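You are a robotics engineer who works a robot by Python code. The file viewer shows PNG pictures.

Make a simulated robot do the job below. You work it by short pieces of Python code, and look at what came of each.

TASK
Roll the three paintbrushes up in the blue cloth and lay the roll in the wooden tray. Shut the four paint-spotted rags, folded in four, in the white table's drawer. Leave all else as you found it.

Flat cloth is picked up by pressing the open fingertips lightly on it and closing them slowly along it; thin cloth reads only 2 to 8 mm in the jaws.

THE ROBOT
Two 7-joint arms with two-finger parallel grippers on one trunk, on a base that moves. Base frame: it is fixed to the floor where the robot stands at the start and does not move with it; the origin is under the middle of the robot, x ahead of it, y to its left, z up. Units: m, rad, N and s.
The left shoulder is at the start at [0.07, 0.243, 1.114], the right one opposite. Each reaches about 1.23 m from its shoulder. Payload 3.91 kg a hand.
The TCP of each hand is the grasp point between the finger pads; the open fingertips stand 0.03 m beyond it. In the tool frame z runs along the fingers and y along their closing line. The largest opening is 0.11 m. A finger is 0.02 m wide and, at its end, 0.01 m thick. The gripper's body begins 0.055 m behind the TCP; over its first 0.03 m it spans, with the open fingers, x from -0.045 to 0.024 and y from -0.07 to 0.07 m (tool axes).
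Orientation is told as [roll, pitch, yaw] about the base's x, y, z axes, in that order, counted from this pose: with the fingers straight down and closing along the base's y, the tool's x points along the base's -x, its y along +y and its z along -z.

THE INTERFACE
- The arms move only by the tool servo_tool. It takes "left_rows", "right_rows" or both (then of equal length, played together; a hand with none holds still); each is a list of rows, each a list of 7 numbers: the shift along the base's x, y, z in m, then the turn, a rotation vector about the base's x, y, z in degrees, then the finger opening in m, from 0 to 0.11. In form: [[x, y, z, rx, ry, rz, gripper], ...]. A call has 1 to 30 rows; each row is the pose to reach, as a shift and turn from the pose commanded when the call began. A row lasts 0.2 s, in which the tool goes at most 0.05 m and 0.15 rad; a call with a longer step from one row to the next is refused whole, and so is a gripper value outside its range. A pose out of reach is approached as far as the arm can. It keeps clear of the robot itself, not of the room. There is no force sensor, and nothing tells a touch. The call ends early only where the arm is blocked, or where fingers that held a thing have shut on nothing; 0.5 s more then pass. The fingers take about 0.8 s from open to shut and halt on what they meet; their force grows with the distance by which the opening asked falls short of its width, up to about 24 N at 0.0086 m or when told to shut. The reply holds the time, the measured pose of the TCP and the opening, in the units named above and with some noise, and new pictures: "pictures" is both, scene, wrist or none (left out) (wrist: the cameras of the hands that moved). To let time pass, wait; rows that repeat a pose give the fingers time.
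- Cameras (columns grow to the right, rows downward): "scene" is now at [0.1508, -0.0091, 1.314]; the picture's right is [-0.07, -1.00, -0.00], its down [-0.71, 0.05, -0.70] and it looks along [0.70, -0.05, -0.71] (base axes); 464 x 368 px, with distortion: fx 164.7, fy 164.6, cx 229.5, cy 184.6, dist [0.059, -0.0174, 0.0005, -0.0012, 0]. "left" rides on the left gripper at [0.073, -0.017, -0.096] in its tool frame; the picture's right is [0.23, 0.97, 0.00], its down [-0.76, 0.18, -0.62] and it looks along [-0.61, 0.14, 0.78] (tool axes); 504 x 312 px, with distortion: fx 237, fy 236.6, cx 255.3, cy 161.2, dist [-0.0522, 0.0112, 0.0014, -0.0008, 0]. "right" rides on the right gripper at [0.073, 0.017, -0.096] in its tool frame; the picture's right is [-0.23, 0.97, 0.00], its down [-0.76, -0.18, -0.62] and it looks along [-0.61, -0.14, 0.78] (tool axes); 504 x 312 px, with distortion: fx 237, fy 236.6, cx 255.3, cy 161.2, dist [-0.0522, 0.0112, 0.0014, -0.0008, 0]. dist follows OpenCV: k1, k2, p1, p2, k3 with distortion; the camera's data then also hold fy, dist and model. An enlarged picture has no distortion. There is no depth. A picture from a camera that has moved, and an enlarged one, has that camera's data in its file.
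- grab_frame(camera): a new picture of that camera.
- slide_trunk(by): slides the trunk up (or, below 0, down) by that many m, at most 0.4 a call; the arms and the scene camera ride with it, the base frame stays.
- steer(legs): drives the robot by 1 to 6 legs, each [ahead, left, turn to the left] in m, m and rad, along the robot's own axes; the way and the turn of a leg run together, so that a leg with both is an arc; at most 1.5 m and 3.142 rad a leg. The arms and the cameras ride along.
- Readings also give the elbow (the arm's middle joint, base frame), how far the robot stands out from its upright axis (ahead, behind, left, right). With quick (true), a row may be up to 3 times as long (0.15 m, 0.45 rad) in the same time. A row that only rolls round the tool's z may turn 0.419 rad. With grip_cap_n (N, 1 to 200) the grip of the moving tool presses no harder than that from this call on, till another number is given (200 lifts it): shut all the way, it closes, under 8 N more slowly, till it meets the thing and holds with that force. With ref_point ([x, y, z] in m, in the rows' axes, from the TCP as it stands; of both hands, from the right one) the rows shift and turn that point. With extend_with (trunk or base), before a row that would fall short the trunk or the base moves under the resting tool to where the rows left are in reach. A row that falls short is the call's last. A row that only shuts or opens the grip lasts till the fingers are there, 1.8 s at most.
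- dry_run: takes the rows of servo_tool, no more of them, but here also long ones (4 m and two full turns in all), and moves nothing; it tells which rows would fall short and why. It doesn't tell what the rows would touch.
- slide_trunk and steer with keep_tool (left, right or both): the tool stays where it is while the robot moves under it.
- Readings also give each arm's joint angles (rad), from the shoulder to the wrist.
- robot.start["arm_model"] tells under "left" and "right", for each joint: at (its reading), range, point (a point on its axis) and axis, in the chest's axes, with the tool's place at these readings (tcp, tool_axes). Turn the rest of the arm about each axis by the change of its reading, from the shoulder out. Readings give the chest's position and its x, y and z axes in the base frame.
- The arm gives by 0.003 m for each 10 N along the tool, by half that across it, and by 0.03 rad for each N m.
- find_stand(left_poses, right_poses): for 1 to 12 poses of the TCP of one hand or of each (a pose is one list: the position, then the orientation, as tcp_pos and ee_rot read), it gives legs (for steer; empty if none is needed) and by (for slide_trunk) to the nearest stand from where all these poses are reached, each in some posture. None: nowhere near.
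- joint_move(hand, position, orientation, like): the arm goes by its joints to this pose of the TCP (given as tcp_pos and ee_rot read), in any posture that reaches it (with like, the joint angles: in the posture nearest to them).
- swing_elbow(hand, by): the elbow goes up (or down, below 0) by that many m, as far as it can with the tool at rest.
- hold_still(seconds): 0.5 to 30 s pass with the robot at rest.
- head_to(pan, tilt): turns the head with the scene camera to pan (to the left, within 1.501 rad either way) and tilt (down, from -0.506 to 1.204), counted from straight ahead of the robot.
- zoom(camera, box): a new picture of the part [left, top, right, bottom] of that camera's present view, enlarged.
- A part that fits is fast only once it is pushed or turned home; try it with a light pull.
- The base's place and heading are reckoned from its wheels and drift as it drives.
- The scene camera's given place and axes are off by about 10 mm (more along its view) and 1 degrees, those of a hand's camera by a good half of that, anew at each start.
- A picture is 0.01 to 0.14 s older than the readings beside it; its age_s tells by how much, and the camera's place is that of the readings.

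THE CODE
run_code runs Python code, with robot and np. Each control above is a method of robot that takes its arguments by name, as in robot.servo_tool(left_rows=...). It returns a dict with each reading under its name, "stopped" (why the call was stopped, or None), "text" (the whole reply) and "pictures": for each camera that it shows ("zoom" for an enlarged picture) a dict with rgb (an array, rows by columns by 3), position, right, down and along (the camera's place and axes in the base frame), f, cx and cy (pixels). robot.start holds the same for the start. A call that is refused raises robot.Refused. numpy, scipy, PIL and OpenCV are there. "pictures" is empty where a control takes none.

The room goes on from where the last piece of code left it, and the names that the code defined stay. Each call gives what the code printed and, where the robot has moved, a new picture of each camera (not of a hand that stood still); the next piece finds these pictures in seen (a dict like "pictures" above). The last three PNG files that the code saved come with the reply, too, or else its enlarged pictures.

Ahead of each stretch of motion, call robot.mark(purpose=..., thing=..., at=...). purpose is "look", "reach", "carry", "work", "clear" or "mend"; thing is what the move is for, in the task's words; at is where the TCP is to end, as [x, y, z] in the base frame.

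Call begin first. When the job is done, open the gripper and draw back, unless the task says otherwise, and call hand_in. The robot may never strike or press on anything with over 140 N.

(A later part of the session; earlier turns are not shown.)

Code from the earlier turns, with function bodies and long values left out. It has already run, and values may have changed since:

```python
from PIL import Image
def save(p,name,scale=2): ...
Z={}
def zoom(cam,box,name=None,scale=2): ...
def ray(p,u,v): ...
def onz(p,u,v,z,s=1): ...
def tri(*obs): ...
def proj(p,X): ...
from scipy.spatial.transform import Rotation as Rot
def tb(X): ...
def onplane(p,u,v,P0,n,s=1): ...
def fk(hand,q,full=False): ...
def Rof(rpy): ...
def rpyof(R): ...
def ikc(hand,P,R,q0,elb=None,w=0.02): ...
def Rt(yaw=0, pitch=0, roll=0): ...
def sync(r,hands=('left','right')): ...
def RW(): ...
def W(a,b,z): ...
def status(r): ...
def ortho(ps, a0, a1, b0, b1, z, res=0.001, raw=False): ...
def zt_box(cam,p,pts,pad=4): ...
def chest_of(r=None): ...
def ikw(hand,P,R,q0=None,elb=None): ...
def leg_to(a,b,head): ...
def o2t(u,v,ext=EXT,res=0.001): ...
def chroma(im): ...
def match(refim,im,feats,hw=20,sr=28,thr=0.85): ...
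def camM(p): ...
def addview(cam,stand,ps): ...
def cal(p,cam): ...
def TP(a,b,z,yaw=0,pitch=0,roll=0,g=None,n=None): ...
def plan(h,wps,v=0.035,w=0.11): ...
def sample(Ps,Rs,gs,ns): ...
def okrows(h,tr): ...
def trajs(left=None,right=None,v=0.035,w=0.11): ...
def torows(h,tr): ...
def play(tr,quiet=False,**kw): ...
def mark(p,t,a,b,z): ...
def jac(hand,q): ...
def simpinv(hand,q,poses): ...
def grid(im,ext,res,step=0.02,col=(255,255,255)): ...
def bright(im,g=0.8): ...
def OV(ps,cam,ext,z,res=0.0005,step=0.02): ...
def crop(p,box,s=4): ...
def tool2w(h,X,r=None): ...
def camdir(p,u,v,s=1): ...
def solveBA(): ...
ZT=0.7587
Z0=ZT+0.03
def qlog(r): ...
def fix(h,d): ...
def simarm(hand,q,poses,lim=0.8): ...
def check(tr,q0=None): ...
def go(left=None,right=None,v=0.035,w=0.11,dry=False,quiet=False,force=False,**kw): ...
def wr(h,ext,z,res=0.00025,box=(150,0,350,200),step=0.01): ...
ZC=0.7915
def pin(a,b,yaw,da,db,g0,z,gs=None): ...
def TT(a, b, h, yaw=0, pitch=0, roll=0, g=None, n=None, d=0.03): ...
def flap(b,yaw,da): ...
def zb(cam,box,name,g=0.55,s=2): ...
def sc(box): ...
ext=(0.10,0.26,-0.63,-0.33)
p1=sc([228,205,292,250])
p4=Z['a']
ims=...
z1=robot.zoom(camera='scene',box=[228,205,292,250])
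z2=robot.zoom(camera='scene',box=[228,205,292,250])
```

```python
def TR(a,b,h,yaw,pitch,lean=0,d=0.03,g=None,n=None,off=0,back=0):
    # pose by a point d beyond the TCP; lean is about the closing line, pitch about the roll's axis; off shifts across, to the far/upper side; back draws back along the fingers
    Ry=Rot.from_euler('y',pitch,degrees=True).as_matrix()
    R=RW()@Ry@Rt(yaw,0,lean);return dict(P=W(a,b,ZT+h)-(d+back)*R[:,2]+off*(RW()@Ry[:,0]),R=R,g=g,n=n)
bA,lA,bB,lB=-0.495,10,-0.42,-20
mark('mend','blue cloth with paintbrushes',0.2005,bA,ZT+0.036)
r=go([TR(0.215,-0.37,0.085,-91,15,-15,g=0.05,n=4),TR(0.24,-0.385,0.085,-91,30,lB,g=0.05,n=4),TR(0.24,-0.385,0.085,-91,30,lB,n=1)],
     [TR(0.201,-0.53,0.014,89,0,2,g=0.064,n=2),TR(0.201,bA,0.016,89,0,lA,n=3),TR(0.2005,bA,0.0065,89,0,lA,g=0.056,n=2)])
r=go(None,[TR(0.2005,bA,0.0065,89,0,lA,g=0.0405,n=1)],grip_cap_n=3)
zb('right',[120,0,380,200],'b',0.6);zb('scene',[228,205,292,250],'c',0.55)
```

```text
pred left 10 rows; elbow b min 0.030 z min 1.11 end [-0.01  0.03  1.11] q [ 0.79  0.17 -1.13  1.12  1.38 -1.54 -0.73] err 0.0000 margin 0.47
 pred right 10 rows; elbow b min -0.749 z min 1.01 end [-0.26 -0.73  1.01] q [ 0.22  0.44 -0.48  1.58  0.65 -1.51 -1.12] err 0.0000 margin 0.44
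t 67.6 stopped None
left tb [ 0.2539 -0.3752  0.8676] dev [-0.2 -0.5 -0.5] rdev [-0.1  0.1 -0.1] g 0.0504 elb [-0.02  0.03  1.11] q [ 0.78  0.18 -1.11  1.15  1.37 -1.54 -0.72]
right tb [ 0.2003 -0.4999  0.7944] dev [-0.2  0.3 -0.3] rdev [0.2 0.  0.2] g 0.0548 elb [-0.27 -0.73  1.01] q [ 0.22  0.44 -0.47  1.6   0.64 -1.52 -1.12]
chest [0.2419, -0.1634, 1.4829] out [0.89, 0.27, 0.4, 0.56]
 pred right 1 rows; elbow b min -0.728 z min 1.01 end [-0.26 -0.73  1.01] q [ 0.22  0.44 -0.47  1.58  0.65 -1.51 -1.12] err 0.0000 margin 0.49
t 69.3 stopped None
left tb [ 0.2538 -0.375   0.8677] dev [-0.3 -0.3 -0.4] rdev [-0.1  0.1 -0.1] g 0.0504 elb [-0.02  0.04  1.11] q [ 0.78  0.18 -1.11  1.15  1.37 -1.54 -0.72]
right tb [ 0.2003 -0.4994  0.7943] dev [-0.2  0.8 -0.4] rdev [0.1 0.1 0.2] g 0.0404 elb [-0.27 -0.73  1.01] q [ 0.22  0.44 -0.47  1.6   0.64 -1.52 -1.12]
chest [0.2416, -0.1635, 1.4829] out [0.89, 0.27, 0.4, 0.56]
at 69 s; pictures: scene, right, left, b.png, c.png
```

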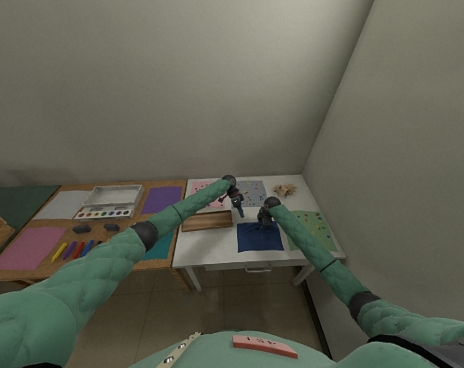

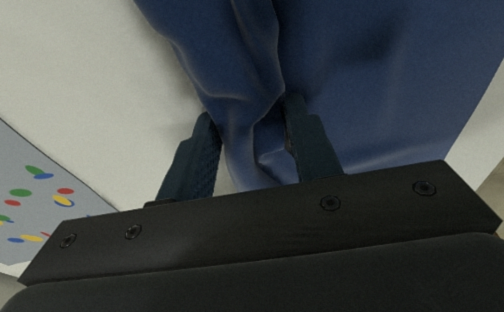

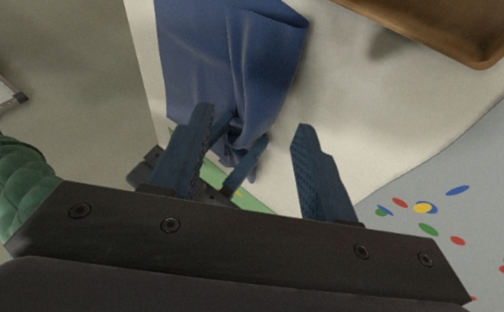

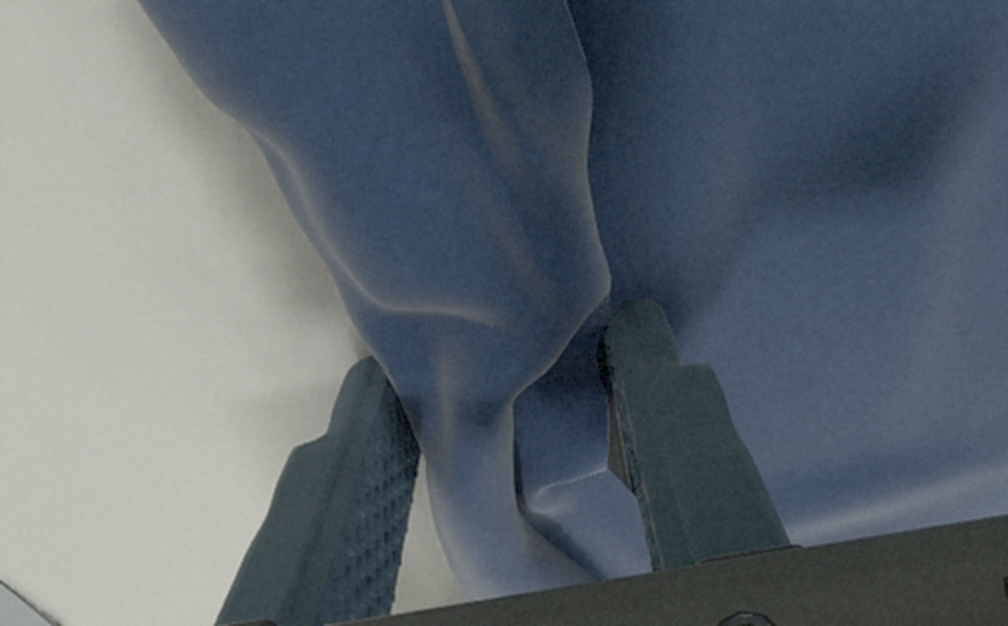

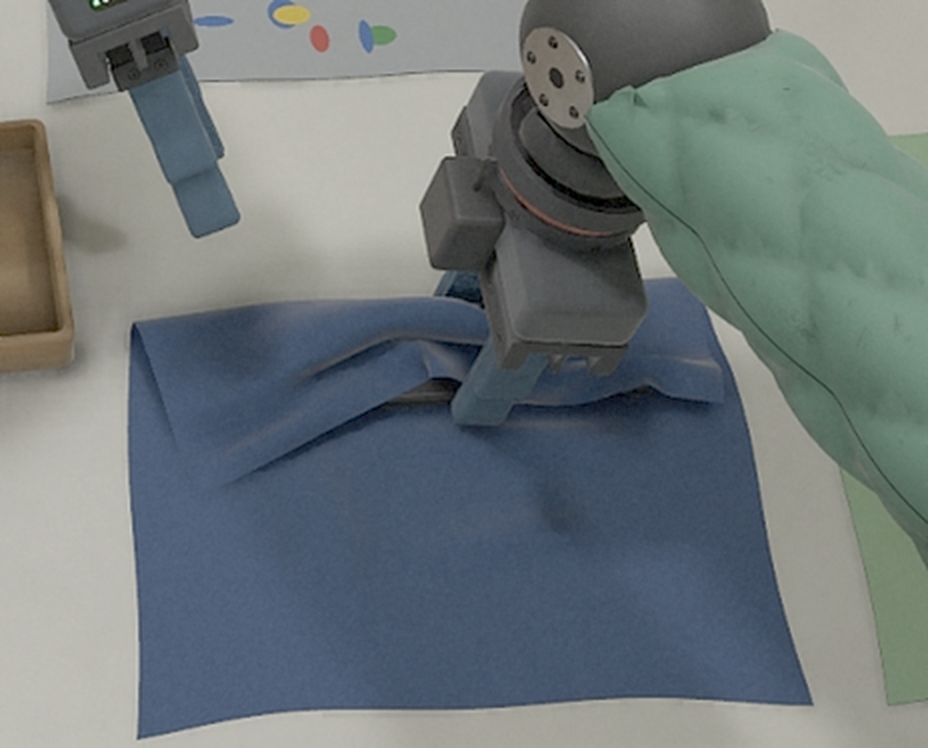

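```python
mark('work','blue cloth with paintbrushes',0.175,bA,ZT+0.055)
r=go(None,[TR(0.2005,bA,0.0065,89,0,lA,g=0.034,n=1)],grip_cap_n=3)
def hh(p): p=np.radians(abs(p));return 0.006+0.0305*np.sin(p)+0.004*np.cos(p)
if r['right_grip_width']>0.035:
    r=go(None,[TR(0.2005-0.005*abs(p)/55,bA,hh(p)+0.006*abs(p)/55,89,p,lA,d=0.027,n=n) for p,n in ((-10,2),(-25,2),(-40,2),(-55,3))])
zb('left',[120,0,380,200],'a',0.6);zb('right',[120,0,380,200],'b',0.6);zb('scene',[228,205,292,250],'c',0.55)
```

```text
pred right 1 rows; elbow b min -0.728 z min 1.01 end [-0.26 -0.73  1.01] q [ 0.22  0.44 -0.47  1.58  0.65 -1.51 -1.12] err 0.0000 margin 0.49
t 70.3 stopped None
left tb [ 0.2538 -0.3751  0.8677] dev [-0.2 -0.3 -0.4] rdev [-0.1  0.1 -0.1] g 0.0504 elb [-0.02  0.04  1.11] q [ 0.78  0.18 -1.11  1.15  1.37 -1.54 -0.72]
right tb [ 0.2005 -0.4997  0.7947] dev [ 0.   0.6 -0. ] rdev [0.3 0.1 0.2] g 0.0386 elb [-0.27 -0.73  1.01] q [ 0.22  0.44 -0.47  1.6   0.65 -1.52 -1.12]
chest [0.2417, -0.1635, 1.4829] out [0.89, 0.27, 0.4, 0.56]
 pred right 9 rows; elbow b min -0.752 z min 0.98 end [-0.44 -0.72  0.98] q [-0.14  0.42 -0.35  1.8   0.02 -0.58 -1.05] err 0.0000 margin 0.56
t 72.2 stopped stopped in row 6 (right hand): the held thing left the tool; the commanded pose is now the measured one
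left tb [ 0.2535 -0.3748  0.868 ] dev [-0.6 -0.1 -0.1] rdev [-0.1 -0.  -0. ] g 0.0504 elb [-0.02  0.03  1.11] q [ 0.78  0.18 -1.11  1.14  1.37 -1.55 -0.72]
right tb [ 0.1794 -0.4995  0.812 ] dev [ 5.7  0.2 -1.2] rdev [ 0.  16.   0.1] g 0.0344 elb [-0.39 -0.75  0.99] q [-0.05  0.48 -0.41  1.82  0.24 -0.89 -1.08]
chest [0.2396, -0.1646, 1.4826] out [0.89, 0.27, 0.4, 0.57]
clock: 72.2
left_tcp_pos: [0.9449, 0.0145, 0.868]
left_ee_rot: [-0.546, -0.312, -1.021]
left_grip_width: 0.0504
left_joint angles: [0.777, 0.176, -1.11, 1.141, 1.372, -1.546, -0.723]
left_elbow: [0.537, 0.291, 1.111]
right_tcp_pos: [0.9232, -0.1289, 0.812]
right_ee_rot: [-0.686, -0.147, 2.056]
right_grip_width: 0.0344
right_joint angles: [-0.047, 0.475, -0.41, 1.824, 0.237, -0.888, -1.079]
right_elbow: [0.485, -0.575, 0.994]
right joints allow a turn about the tool's z of: [1.745, -3.84]
trunk travel left (down, up): [-0.928, 0.012]
robot x, y, heading: [0.2292, -0.1651, 0.386]
stands out: [0.89, 0.27, 0.4, 0.57]
chest position: [0.2396, -0.1646, 1.4826]
chest axes: [[0.9246, 0.3808, -0.007], [-0.3808, 0.9246, 0.0019], [0.0072, 0.0009, 1.0]]
head pan, tilt: [-0.066, 0.785]
stopped in row 6 (right hand): the held thing left the tool; the commanded pose is now the measured one
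Traceback (most recent call last):
  File "code37", line 6, in <module>
    r=go(None,[TR(0.2005-0.005*abs(p)/55,bA,hh(p)+0.006*abs(p)/55,89,p,lA,d=0.027,n=n) for p,n in ((-10,2),(-25,2),(-40,2),(-55,3))])
  File "code22", line 27, in go
    if r['stopped']: raise RuntimeError('stopped: '+str(r['stopped']))
                     ^^^^^^^^^^^^^^^^^^^^^^^^^^^^^^^^^^^^^^^^^^^^^^^^^
RuntimeError: stopped: stopped in row 6 (right hand): the held thing left the tool; the commanded pose is now the measured one
at 72 s; pictures: scene, right
```

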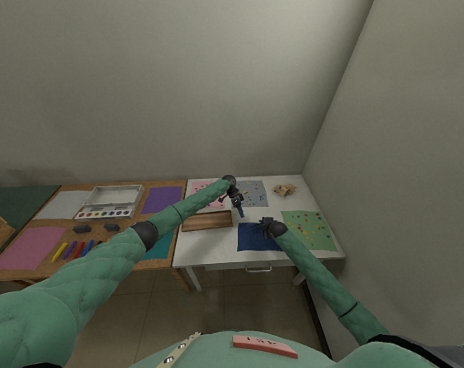

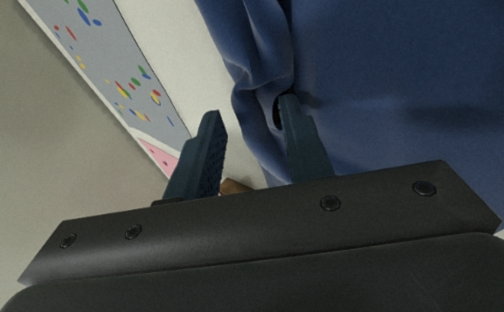

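```python
zb('left',[120,0,380,200],'a',0.6);zb('right',[120,0,380,200],'b',0.6);zb('scene',[228,205,292,250],'c',0.55)
```

```text
at 72 s; pictures: a.png, b.png, c.png
```

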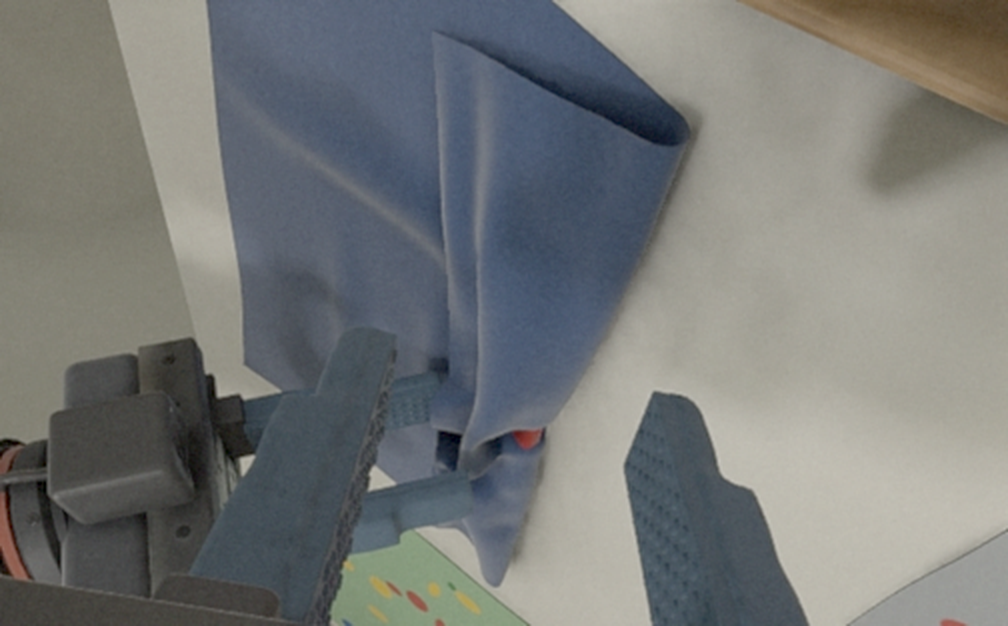

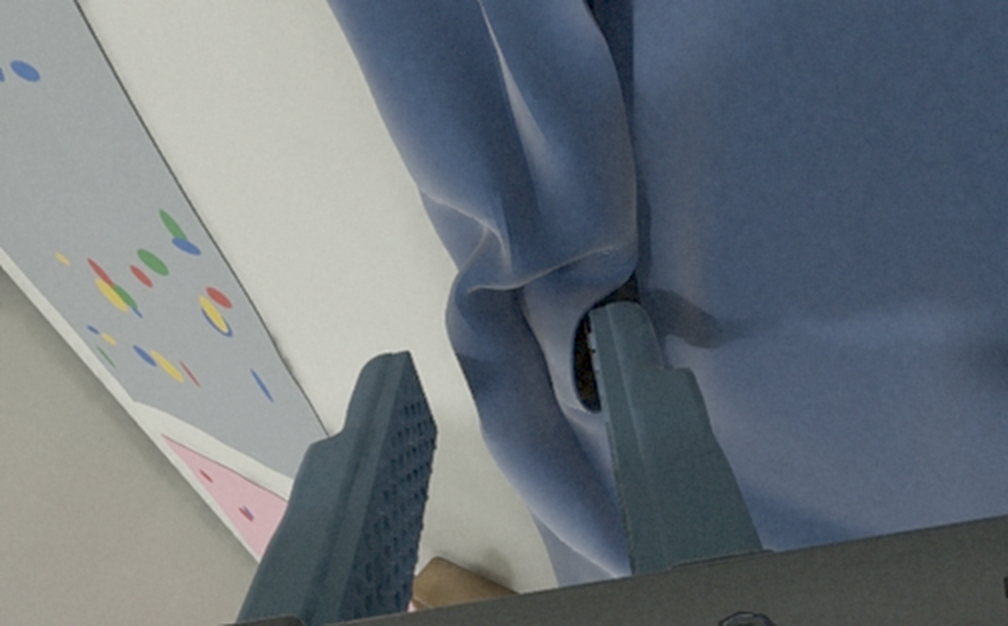

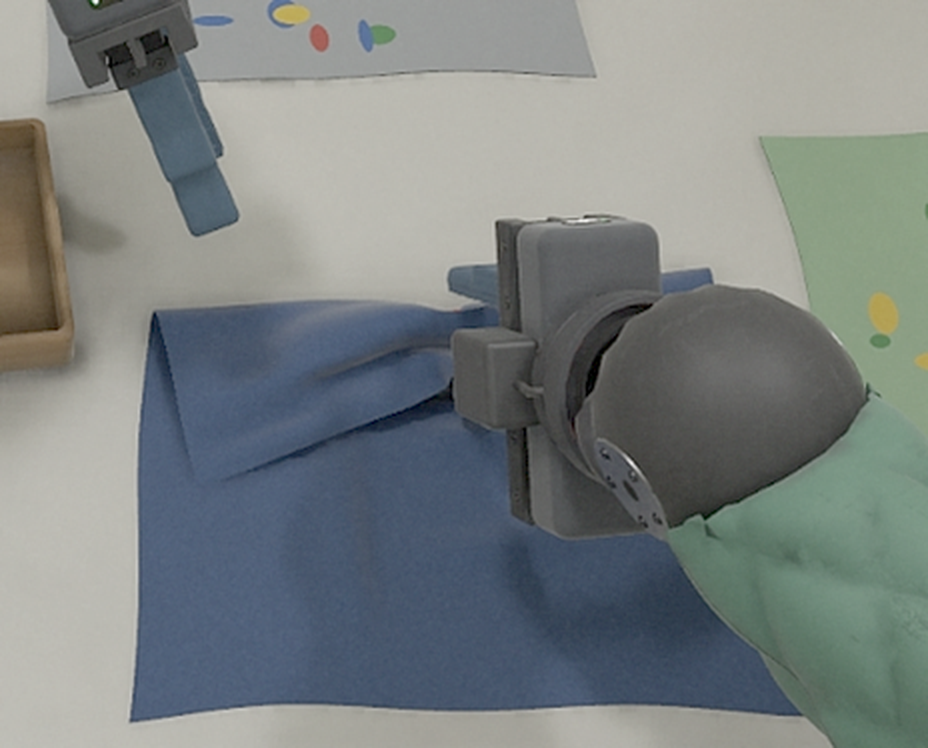

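```python
zb('left',[225,90,285,160],'a',0.6);zb('right',[215,50,305,140],'b',0.55)
```

```text
at 72 s; pictures: a.png, b.png
```

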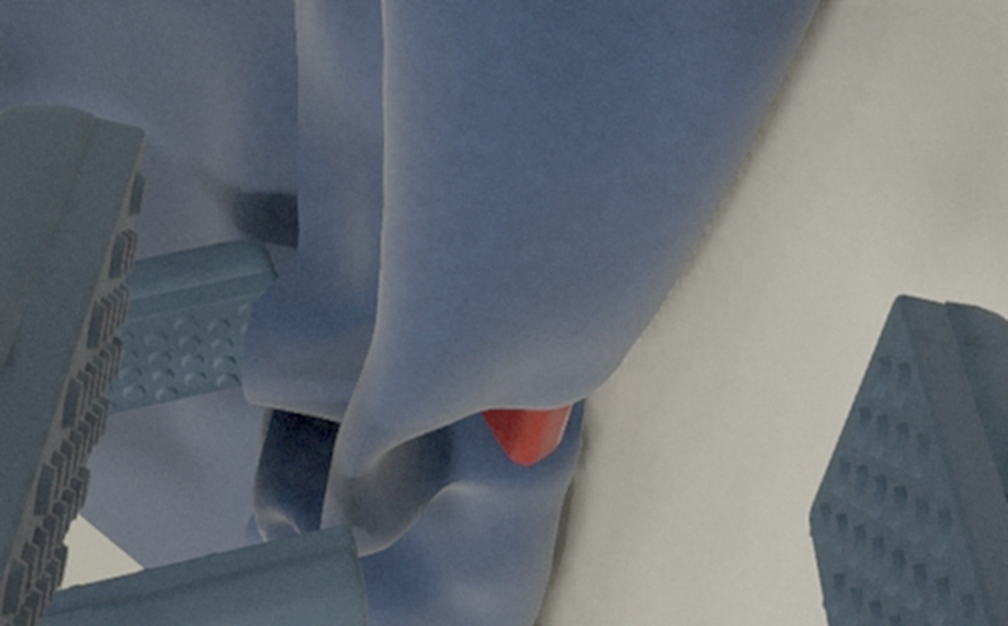

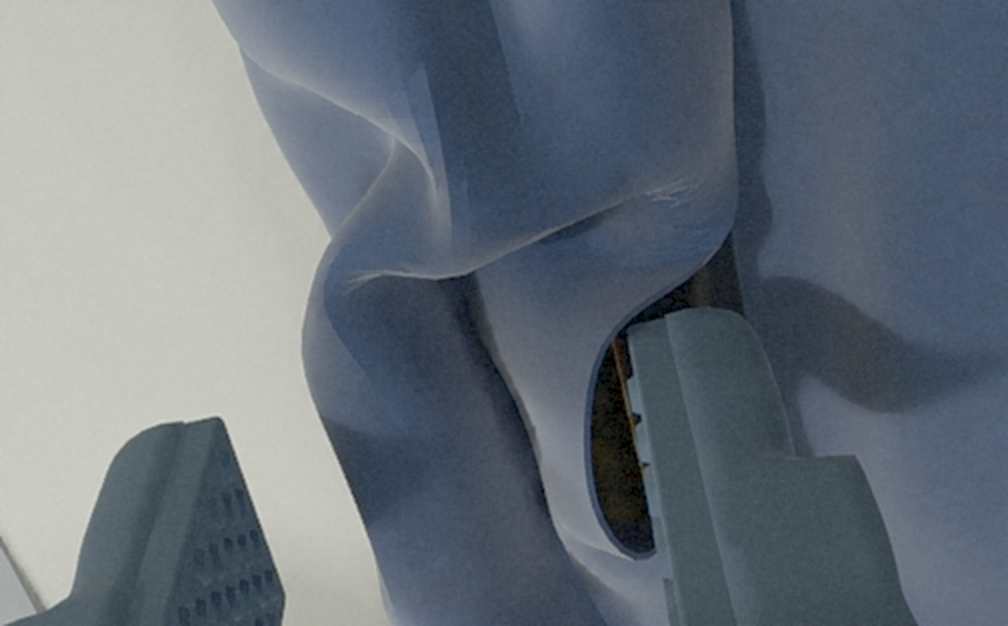

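```python
mark('reach','blue cloth',0.055,-0.39,ZT+0.05)
r=go([TT(0.17,-0.385,0.075,-91,12,-8,g=0.036),TT(0.06,-0.39,0.035,-91,0,g=0.028),TT(0.055,-0.39,0.02,-91,0,n=2)],
     [TT(0.165,-0.52,0.06,89,-30,8,g=0.03),TT(0.06,-0.555,0.035,89,0,g=0.028),TT(0.055,-0.555,0.02,89,0,n=2)],grip_cap_n=10)
Image.fromarray(np.hstack([wr('left',(0.0,0.12,-0.45,-0.33),ZT+0.001),wr('right',(0.0,0.12,-0.62,-0.5),ZT+0.001)])).save('o1.png')
ext=(0.0,0.27,-0.63,-0.33);p1=sc([228,205,292,260])
Image.fromarray(grid(bright(ortho([cal(p1,'scene')],*ext,ZT+0.003,0.0003),0.55),ext,0.0003,0.01)).save('o2.png')
```

```text
pred left 11 rows; elbow b min 0.043 z min 1.07 end [-0.08  0.09  1.07] q [ 0.67  0.29 -1.46  1.65  0.7  -1.48 -0.23] err 0.0000 margin 0.49
 pred right 11 rows; elbow b min -0.799 z min 1.00 end [-0.38 -0.8   1.02] q [-0.03  0.58 -0.44  1.89  0.51 -1.59 -1.01] err 0.0000 margin 0.39
t 74.8 stopped None
left tb [ 0.0542 -0.3901  0.809 ] dev [-0.8 -0.1  0.3] rdev [ 0.   0.1 -0.2] g 0.0278 elb [-0.08  0.09  1.07] q [ 0.66  0.29 -1.45  1.67  0.69 -1.49 -0.24]
right tb [ 0.0547 -0.5547  0.8085] dev [-0.3  0.3 -0.2] rdev [-0.2 -0.1  0.3] g 0.0284 elb [-0.39 -0.8   1.02] q [-0.04  0.58 -0.44  1.91  0.49 -1.6  -1.01]
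chest [0.2386, -0.1655, 1.4826] out [0.59, 0.27, 0.44, 0.62]
at 75 s; pictures: scene, right, left, o1.png, o2.png
```

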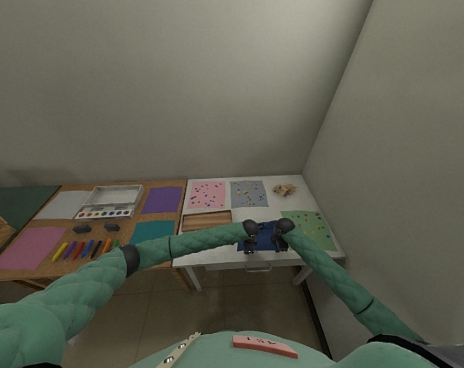

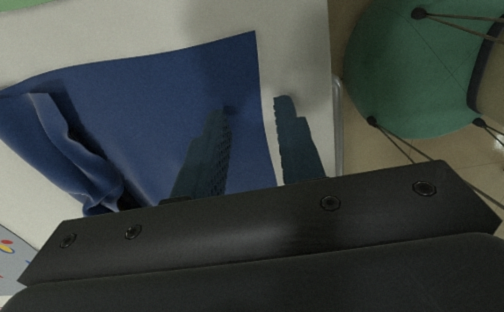

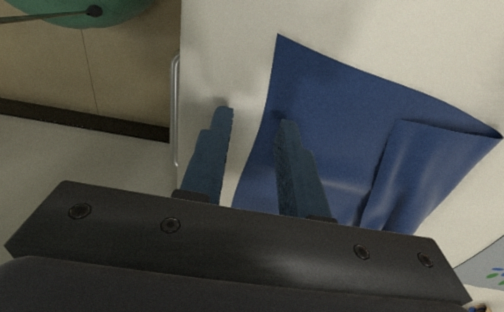

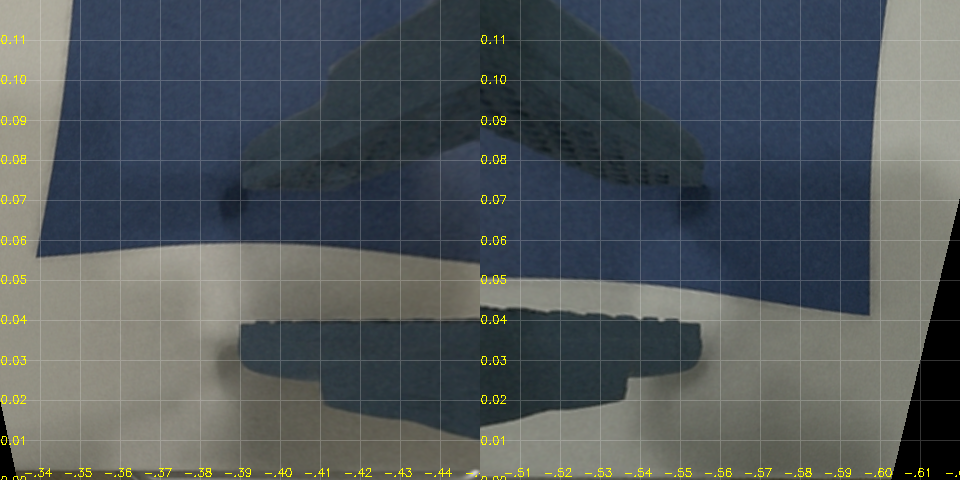

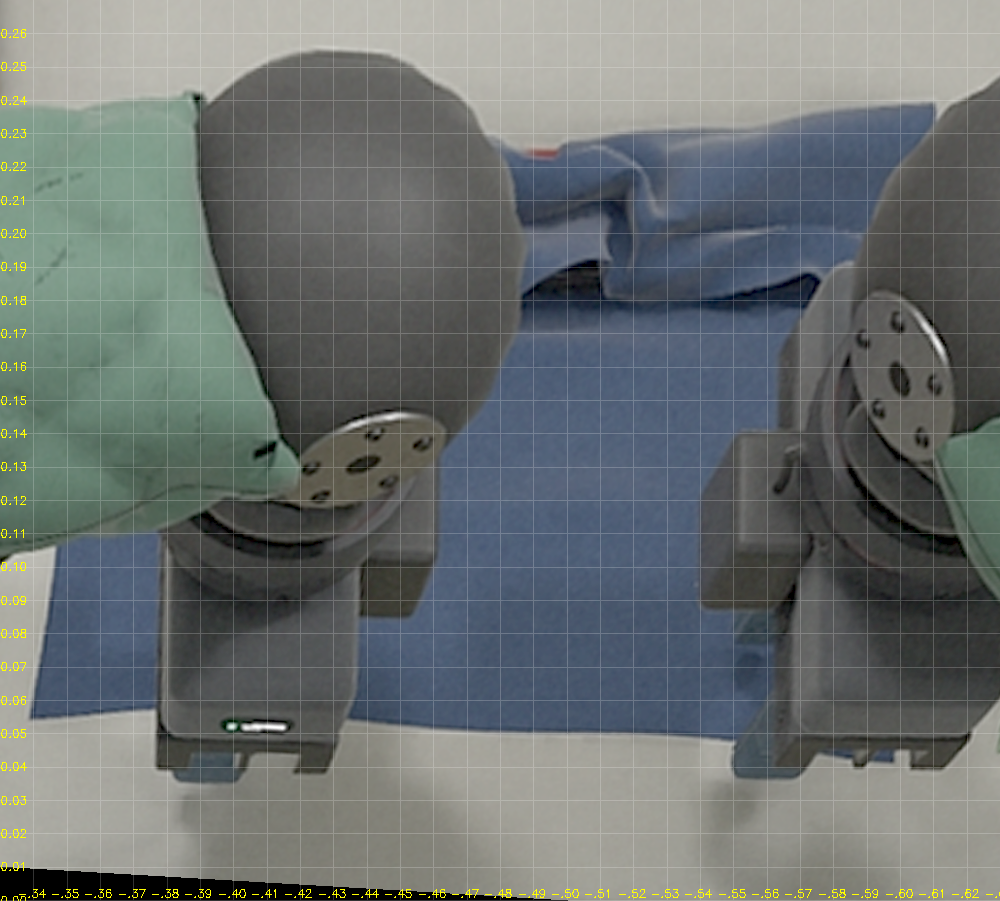

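```python
HC=ZC-Z0  # fingertip height at first touch on one layer
def pinch(a,b,yaw,g0=0.028,h=None,press=0.0015,gend=0.002):
    h=HC if h is None else h
    return [TT(a,b,h+0.006,yaw,g=g0,n=2),TT(a,b,h-press,yaw,n=2)]+[TT(a,b,h-press,yaw,g=g,n=1) for g in (g0*0.7,g0*0.42,gend)]
mark('reach','blue cloth',0.077,-0.39,ZC-0.0015)
r=go(pinch(0.077,-0.39,-91),pinch(0.065,-0.555,86),grip_cap_n=8)
zb('left',[170,30,340,180],'a',0.6);zb('right',[170,30,340,180],'b',0.6)
```

```text
pred left 7 rows; elbow b min 0.078 z min 1.07 end [-0.08  0.08  1.07] q [ 0.67  0.27 -1.44  1.58  0.7  -1.45 -0.28] err 0.0000 margin 0.53
 pred right 7 rows; elbow b min -0.789 z min 1.01 end [-0.38 -0.78  1.01] q [-0.02  0.55 -0.43  1.84  0.48 -1.57 -0.99] err 0.0000 margin 0.42
t 83.1 stopped None
left tb [ 0.0763 -0.3905  0.7917] dev [-0.7 -0.5  1.7] rdev [-0.  -0.1 -0.4] g 0.0022 elb [-0.08  0.08  1.07] q [ 0.67  0.27 -1.45  1.6   0.7  -1.45 -0.27]
right tb [ 0.0657 -0.5551  0.7912] dev [ 0.7 -0.1  1.2] rdev [-0.2 -0.1  0.2] g 0.0022 elb [-0.38 -0.78  1.01] q [-0.02  0.55 -0.43  1.86  0.48 -1.58 -0.99]
chest [0.2382, -0.1653, 1.4822] out [0.61, 0.27, 0.43, 0.61]
at 83 s; pictures: scene, right, left, a.png, b.png
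```

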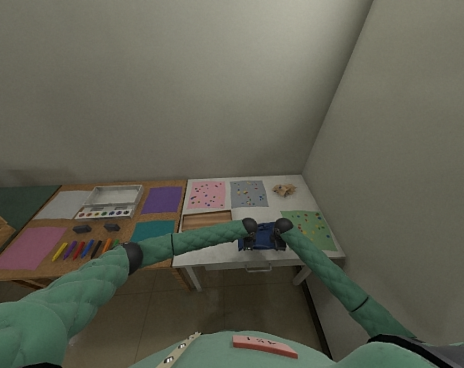

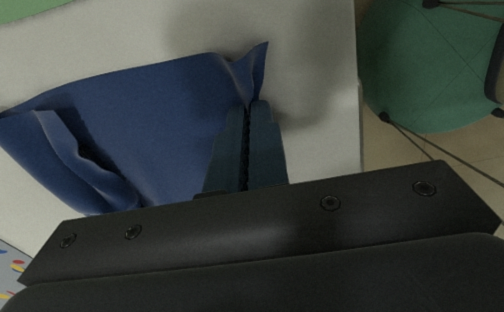

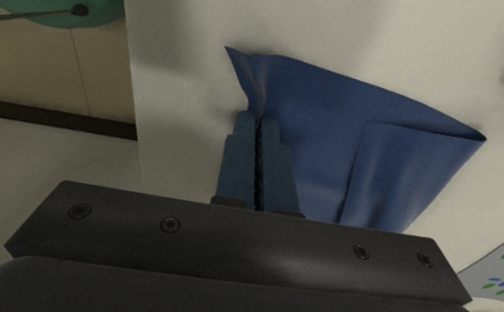

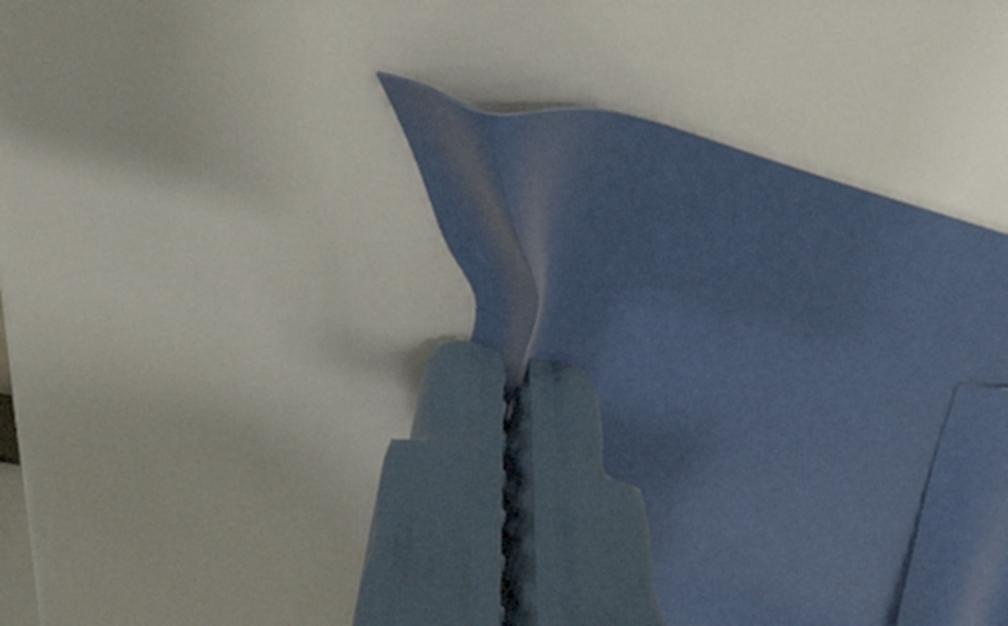

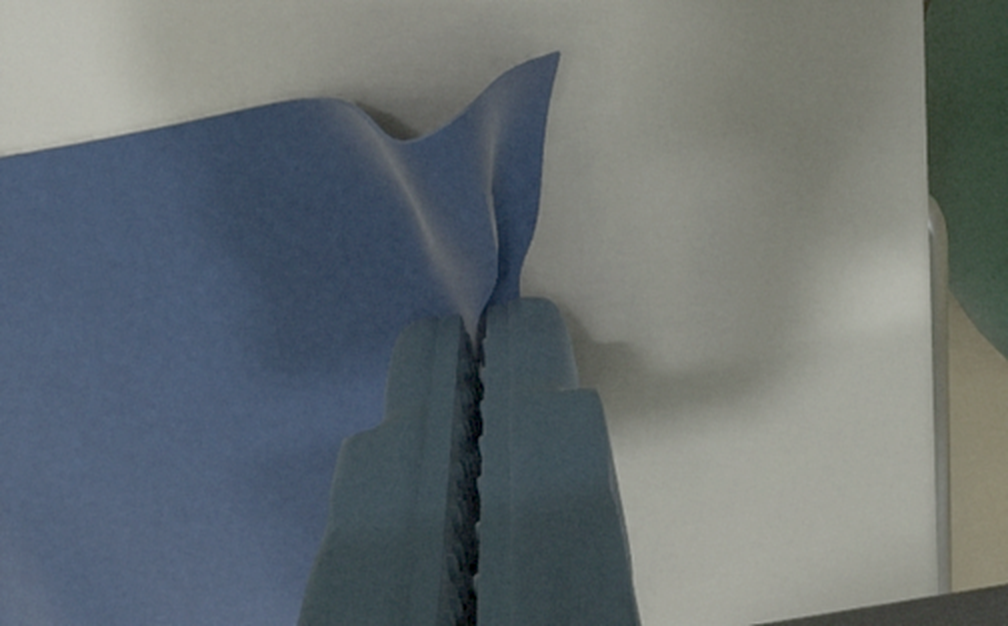

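```python
mark('work','blue cloth',0.255,-0.39,ZT+0.045)
r=go([TT(0.077,-0.39,HC-0.0015,-91,g=0,n=1)],[TT(0.065,-0.555,HC-0.0015,86,g=0,n=1)],grip_cap_n=9)
def tail(b,yaw,e): return [TT(0.082-e,b,0.02,yaw,2,n=2),TT(0.115-e*0.7,b,0.062+e*0.6,yaw,8,n=2),TT(0.165,b,0.086+e,yaw,18,n=2),TT(0.208+e*0.6,b,0.072+e*0.7,yaw,28,n=2),TT(0.230+e,b,0.046,yaw,35,n=2)]
r=go(tail(-0.39,-91,0),tail(-0.555,89,0.011))
zb('left',[120,0,380,200],'a',0.6);zb('right',[120,0,380,200],'b',0.6);zb('scene',[228,200,292,245],'c',0.55)
```

```text
pred left 1 rows; elbow b min 0.079 z min 1.07 end [-0.07  0.08  1.07] q [ 0.67  0.27 -1.45  1.58  0.7  -1.45 -0.28] err 0.0000 margin 0.56
 pred right 1 rows; elbow b min -0.783 z min 1.01 end [-0.38 -0.78  1.01] q [-0.02  0.55 -0.43  1.84  0.48 -1.57 -0.99] err 0.0000 margin 0.44
t 83.5 stopped None
left tb [ 0.0763 -0.3905  0.7917] dev [-0.7 -0.5  1.7] rdev [-0.  -0.1 -0.4] g 0.0022 elb [-0.08  0.08  1.07] q [ 0.67  0.27 -1.45  1.6   0.7  -1.45 -0.27]
right tb [ 0.0657 -0.5551  0.7912] dev [ 0.7 -0.1  1.2] rdev [-0.2 -0.1  0.2] g 0.0022 elb [-0.38 -0.78  1.01] q [-0.02  0.55 -0.43  1.86  0.48 -1.58 -0.99]
chest [0.2382, -0.1653, 1.4822] out [0.61, 0.27, 0.43, 0.61]
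 pred left 10 rows; elbow b min -0.056 z min 1.07 end [ 0.03 -0.06  1.16] q [ 0.92  0.02 -1.4   0.84  1.43 -1.67 -0.78] err 0.0000 margin 0.34
 pred right 10 rows; elbow b min -0.800 z min 1.01 end [-0.09 -0.73  1.1 ] q [ 0.64  0.46 -0.81  1.12  1.01 -1.95 -1.11] err 0.0000 margin 0.04
t 86.1 stopped None
left tb [ 0.2464 -0.3896  0.8292] dev [-0.8  0.4 -0.1] rdev [-0.3  0.  -0.1] g 0.0022 elb [ 0.01 -0.05  1.13] q [ 0.85  0.03 -1.25  0.91  1.28 -1.74 -0.76]
right tb [ 0.2579 -0.5553  0.8289] dev [-0.3 -0.3 -0.4] rdev [ 0.1 -0.2  0. ] g 0.0022 elb [-0.08 -0.76  1.12] q [ 0.69  0.52 -0.96  1.18  1.15 -1.88 -1.04]
chest [0.2449, -0.1638, 1.4829] out [0.91, 0.27, 0.32, 0.59]
at 86 s; pictures: scene, right, left, a.png, b.png, c.png
```

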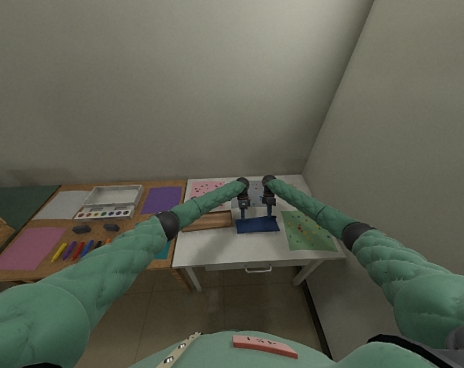

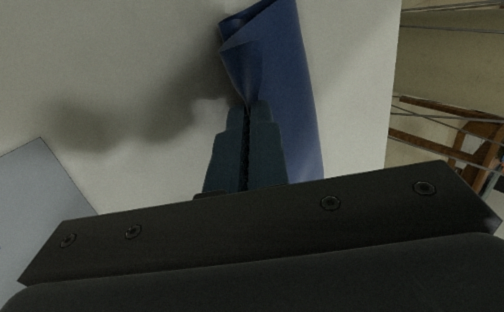

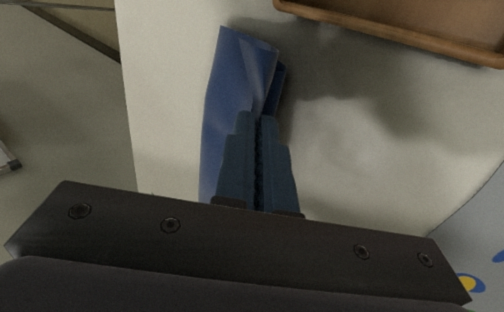

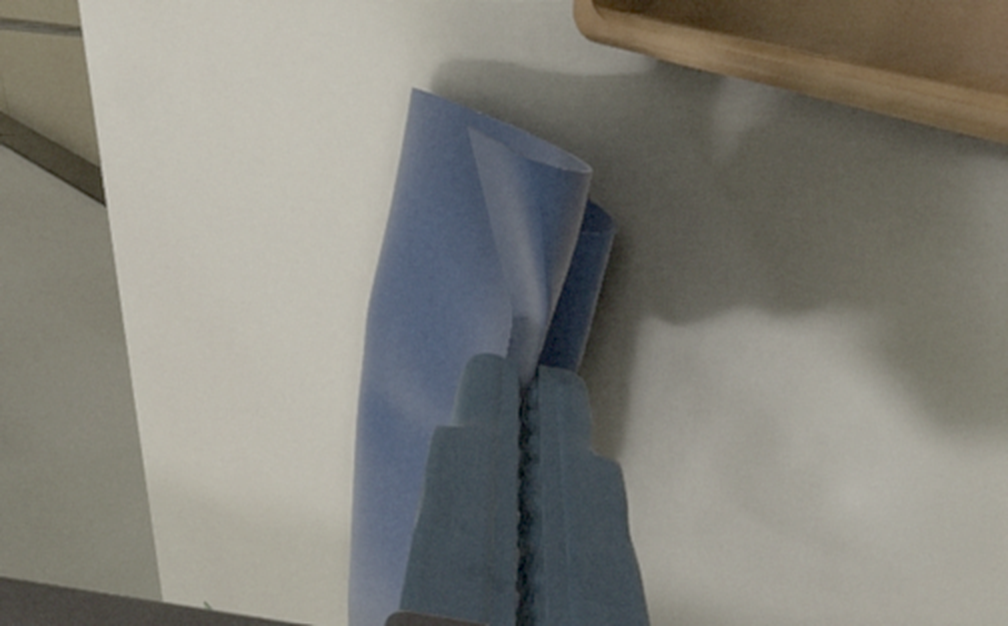

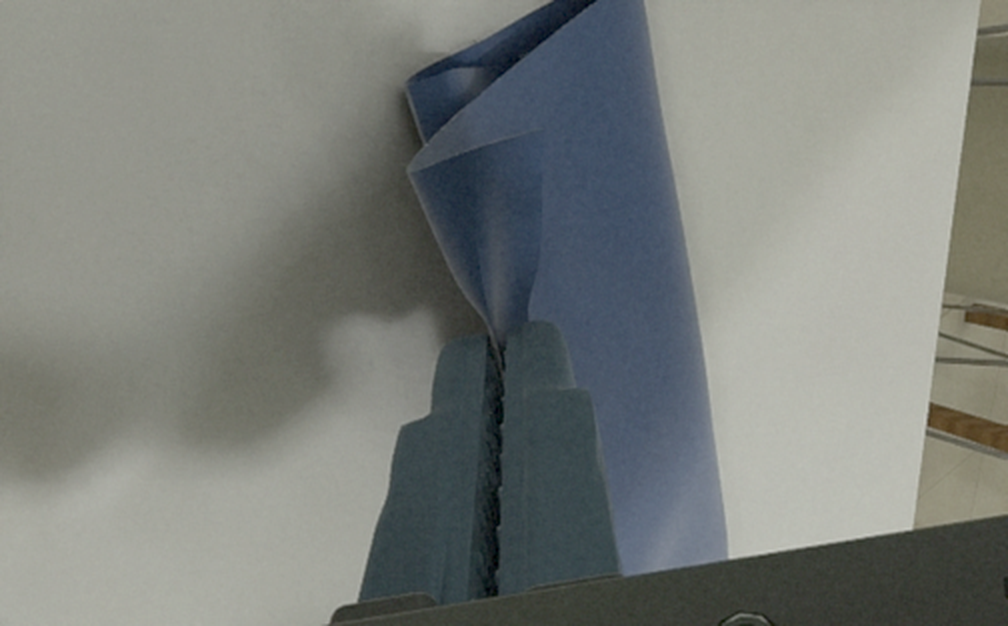

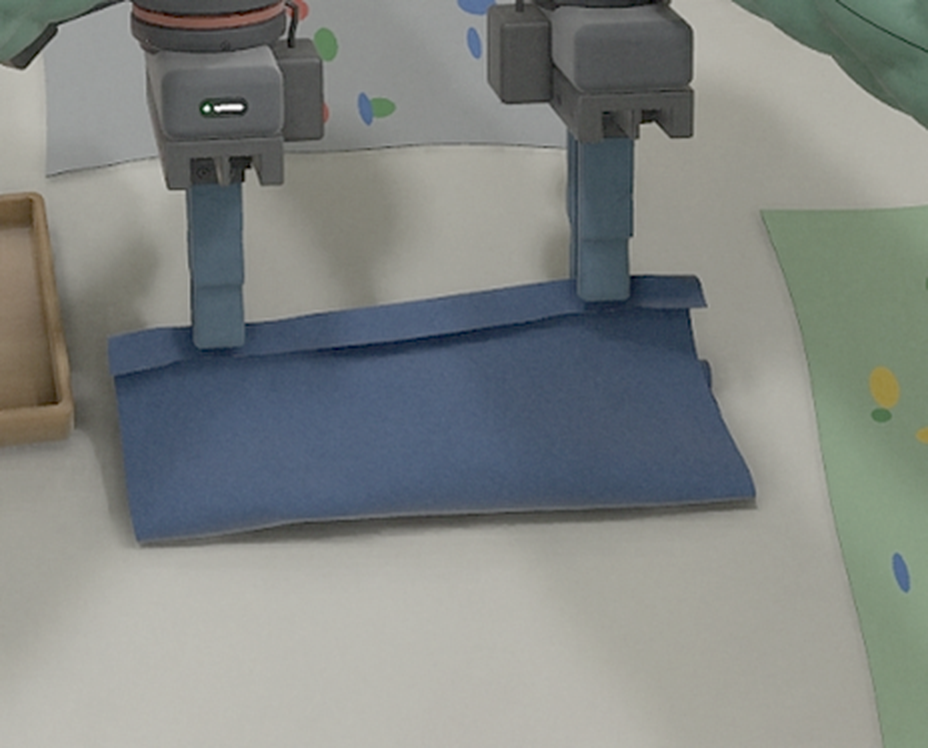

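```python
mark('work','blue cloth',0.266,-0.39,ZT+0.04)
r=go([TT(0.244,-0.39,0.032,-91,36,n=2),TT(0.249,-0.39,0.016,-91,36,n=2)],[TT(0.256,-0.555,0.032,89,36,n=2),TT(0.261,-0.555,0.016,89,36,n=2)])
zb('left',[120,0,380,200],'a',0.6);zb('right',[120,0,380,200],'b',0.6)
ext=(0.12,0.30,-0.63,-0.33);p1=sc([228,200,292,245])
Image.fromarray(grid(bright(ortho([cal(p1,'scene')],*ext,ZT+0.010,0.0003),0.55),ext,0.0003,0.01)).save('o2.png')
```

```text
pred left 4 rows; elbow b min -0.097 z min 1.14 end [ 0.03 -0.1   1.16] q [ 0.92 -0.06 -1.4   0.65  1.42 -1.65 -0.89] err 0.0000 margin 0.29
 pred right 4 rows; elbow b min -0.747 z min 1.13 end [-0.03 -0.73  1.15] q [ 0.8   0.48 -1.15  0.99  1.26 -1.78 -1.11] err 0.0000 margin 0.15
t 87.5 stopped None
left tb [ 0.2663 -0.3898  0.7978] dev [-0.3  0.2 -1.2] rdev [-0.2  0.1 -0. ] g 0.0022 elb [ 0.01 -0.09  1.14] q [ 0.87 -0.05 -1.25  0.7   1.26 -1.71 -0.88]
right tb [ 0.2795 -0.5553  0.7982] dev [ 0.8 -0.3 -0.8] rdev [-0.1 -0.1  0. ] g 0.0022 elb [-0.06 -0.72  1.12] q [ 0.72  0.46 -0.98  1.02  1.12 -1.86 -1.12]
chest [0.245, -0.1638, 1.4829] out [0.93, 0.27, 0.31, 0.56]
at 88 s; pictures: scene, right, left, a.png, b.png, o2.png
```

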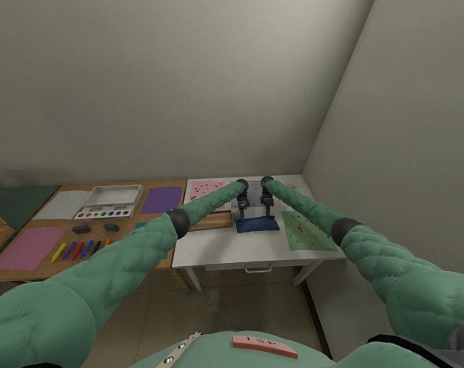

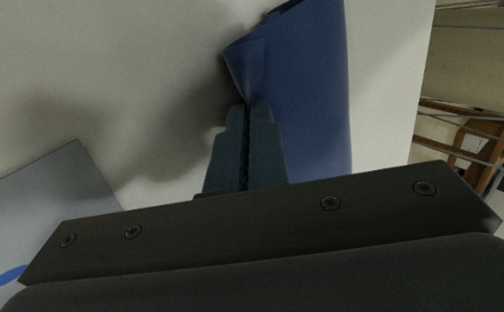

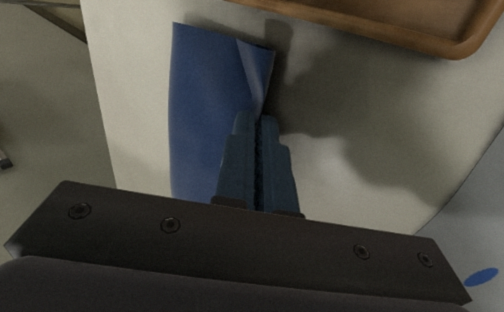

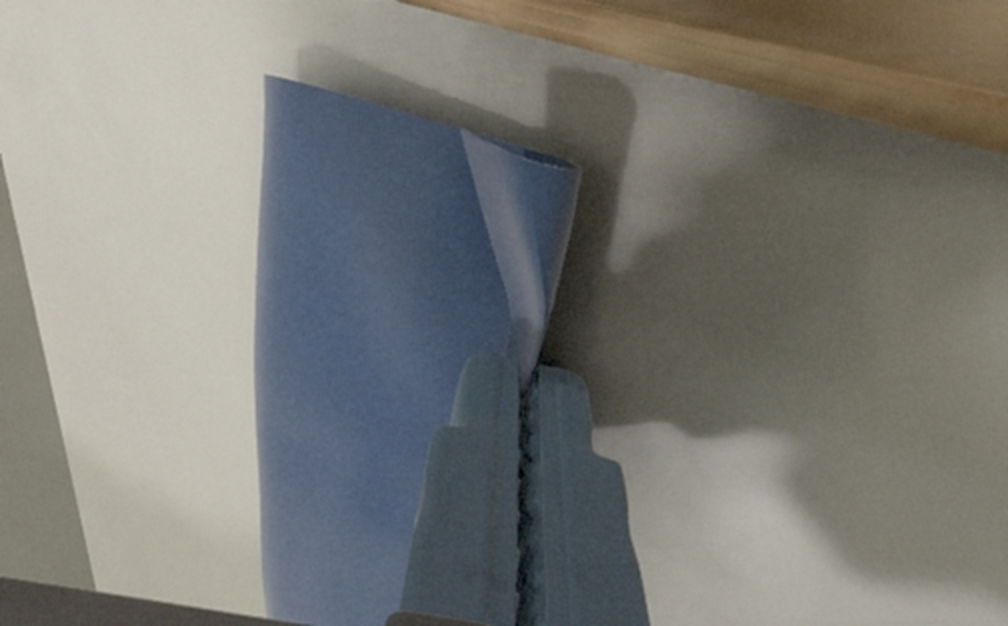

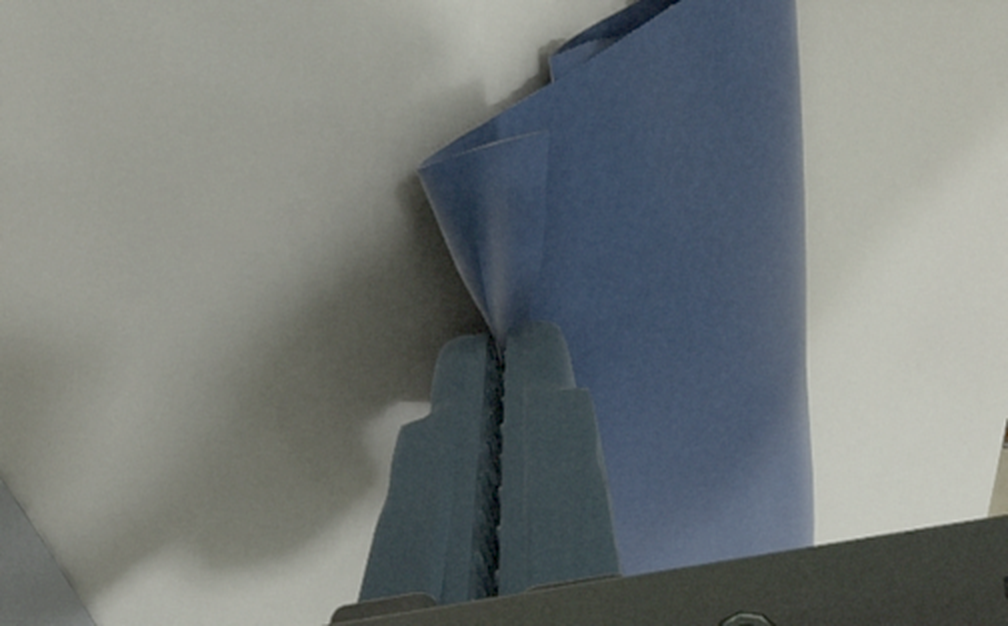

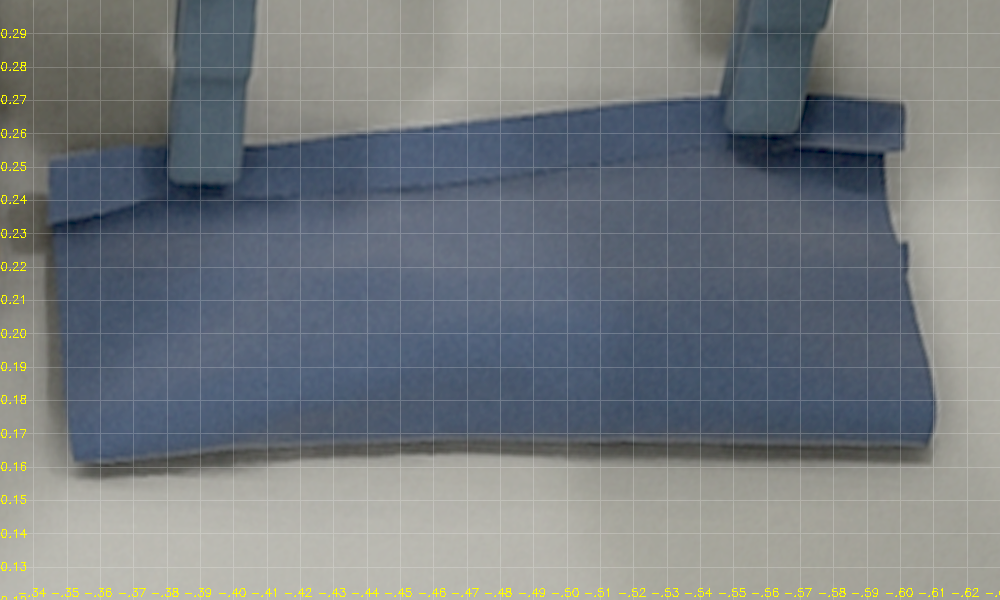

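```python
mark('clear','blue cloth',0.195,-0.405,ZT+0.085)
def rel(a,b,yaw,b2): return [TT(a+0.001,b,0.020,yaw,36,g=0.014,n=2),TT(a+0.004,b,0.024,yaw,36,g=0.02,n=1),TT(a+0.028,b,0.04,yaw,30,g=0.028,n=3),TT(a+0.01,b2,0.062,yaw,15,g=0.05,n=3),TT(0.195,b2,0.052,yaw,0,g=0.075,n=3)]
r=go(rel(0.249,-0.39,-91,-0.403),rel(0.261,-0.555,89,-0.547))
zb('left',[120,0,380,200],'a',0.6);zb('right',[120,0,380,200],'b',0.6)
ext=(0.12,0.30,-0.63,-0.33);p1=sc([228,200,292,245])
def gv(ps,c,ext,z,res=0.0003,step=0.01,g=0.55): return grid(bright(ortho([cal(p,c) for p in ps],*ext,z,res),g),ext,res,step)
Image.fromarray(np.vstack([gv([p1],'scene',ext,ZT+0.008),np.hstack([gv([Z['a']],'left',(0.12,0.3,-0.48,-0.33),ZT+0.008),gv([Z['b']],'right',(0.12,0.3,-0.63,-0.48),ZT+0.008)])[:,:1000]])).save('o2.png')
```

```text
pred left 12 rows; elbow b min -0.100 z min 1.15 end [0.03 0.05 1.16] q [ 0.94  0.22 -1.59  1.43  0.97 -1.34 -0.3 ] err 0.0000 margin 0.31
 pred right 12 rows; elbow b min -0.888 z min 1.13 end [-0.13 -0.89  1.19] q [ 0.71  0.83 -1.27  1.69  0.96 -1.29 -0.69] err 0.0000 margin 0.17
Traceback (most recent call last):
  File "code44", line 4, in <module>
    r=go(rel(0.249,-0.39,-91,-0.403),rel(0.261,-0.555,89,-0.547))
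  File "code22", line 25, in go
    if not ok and not force: raise RuntimeError('elbow near wall')
                             ^^^^^^^^^^^^^^^^^^^^^^^^^^^^^^^^^^^^^
RuntimeError: elbow near wall
at 88 s; pictures: none, as the robot has not moved
```

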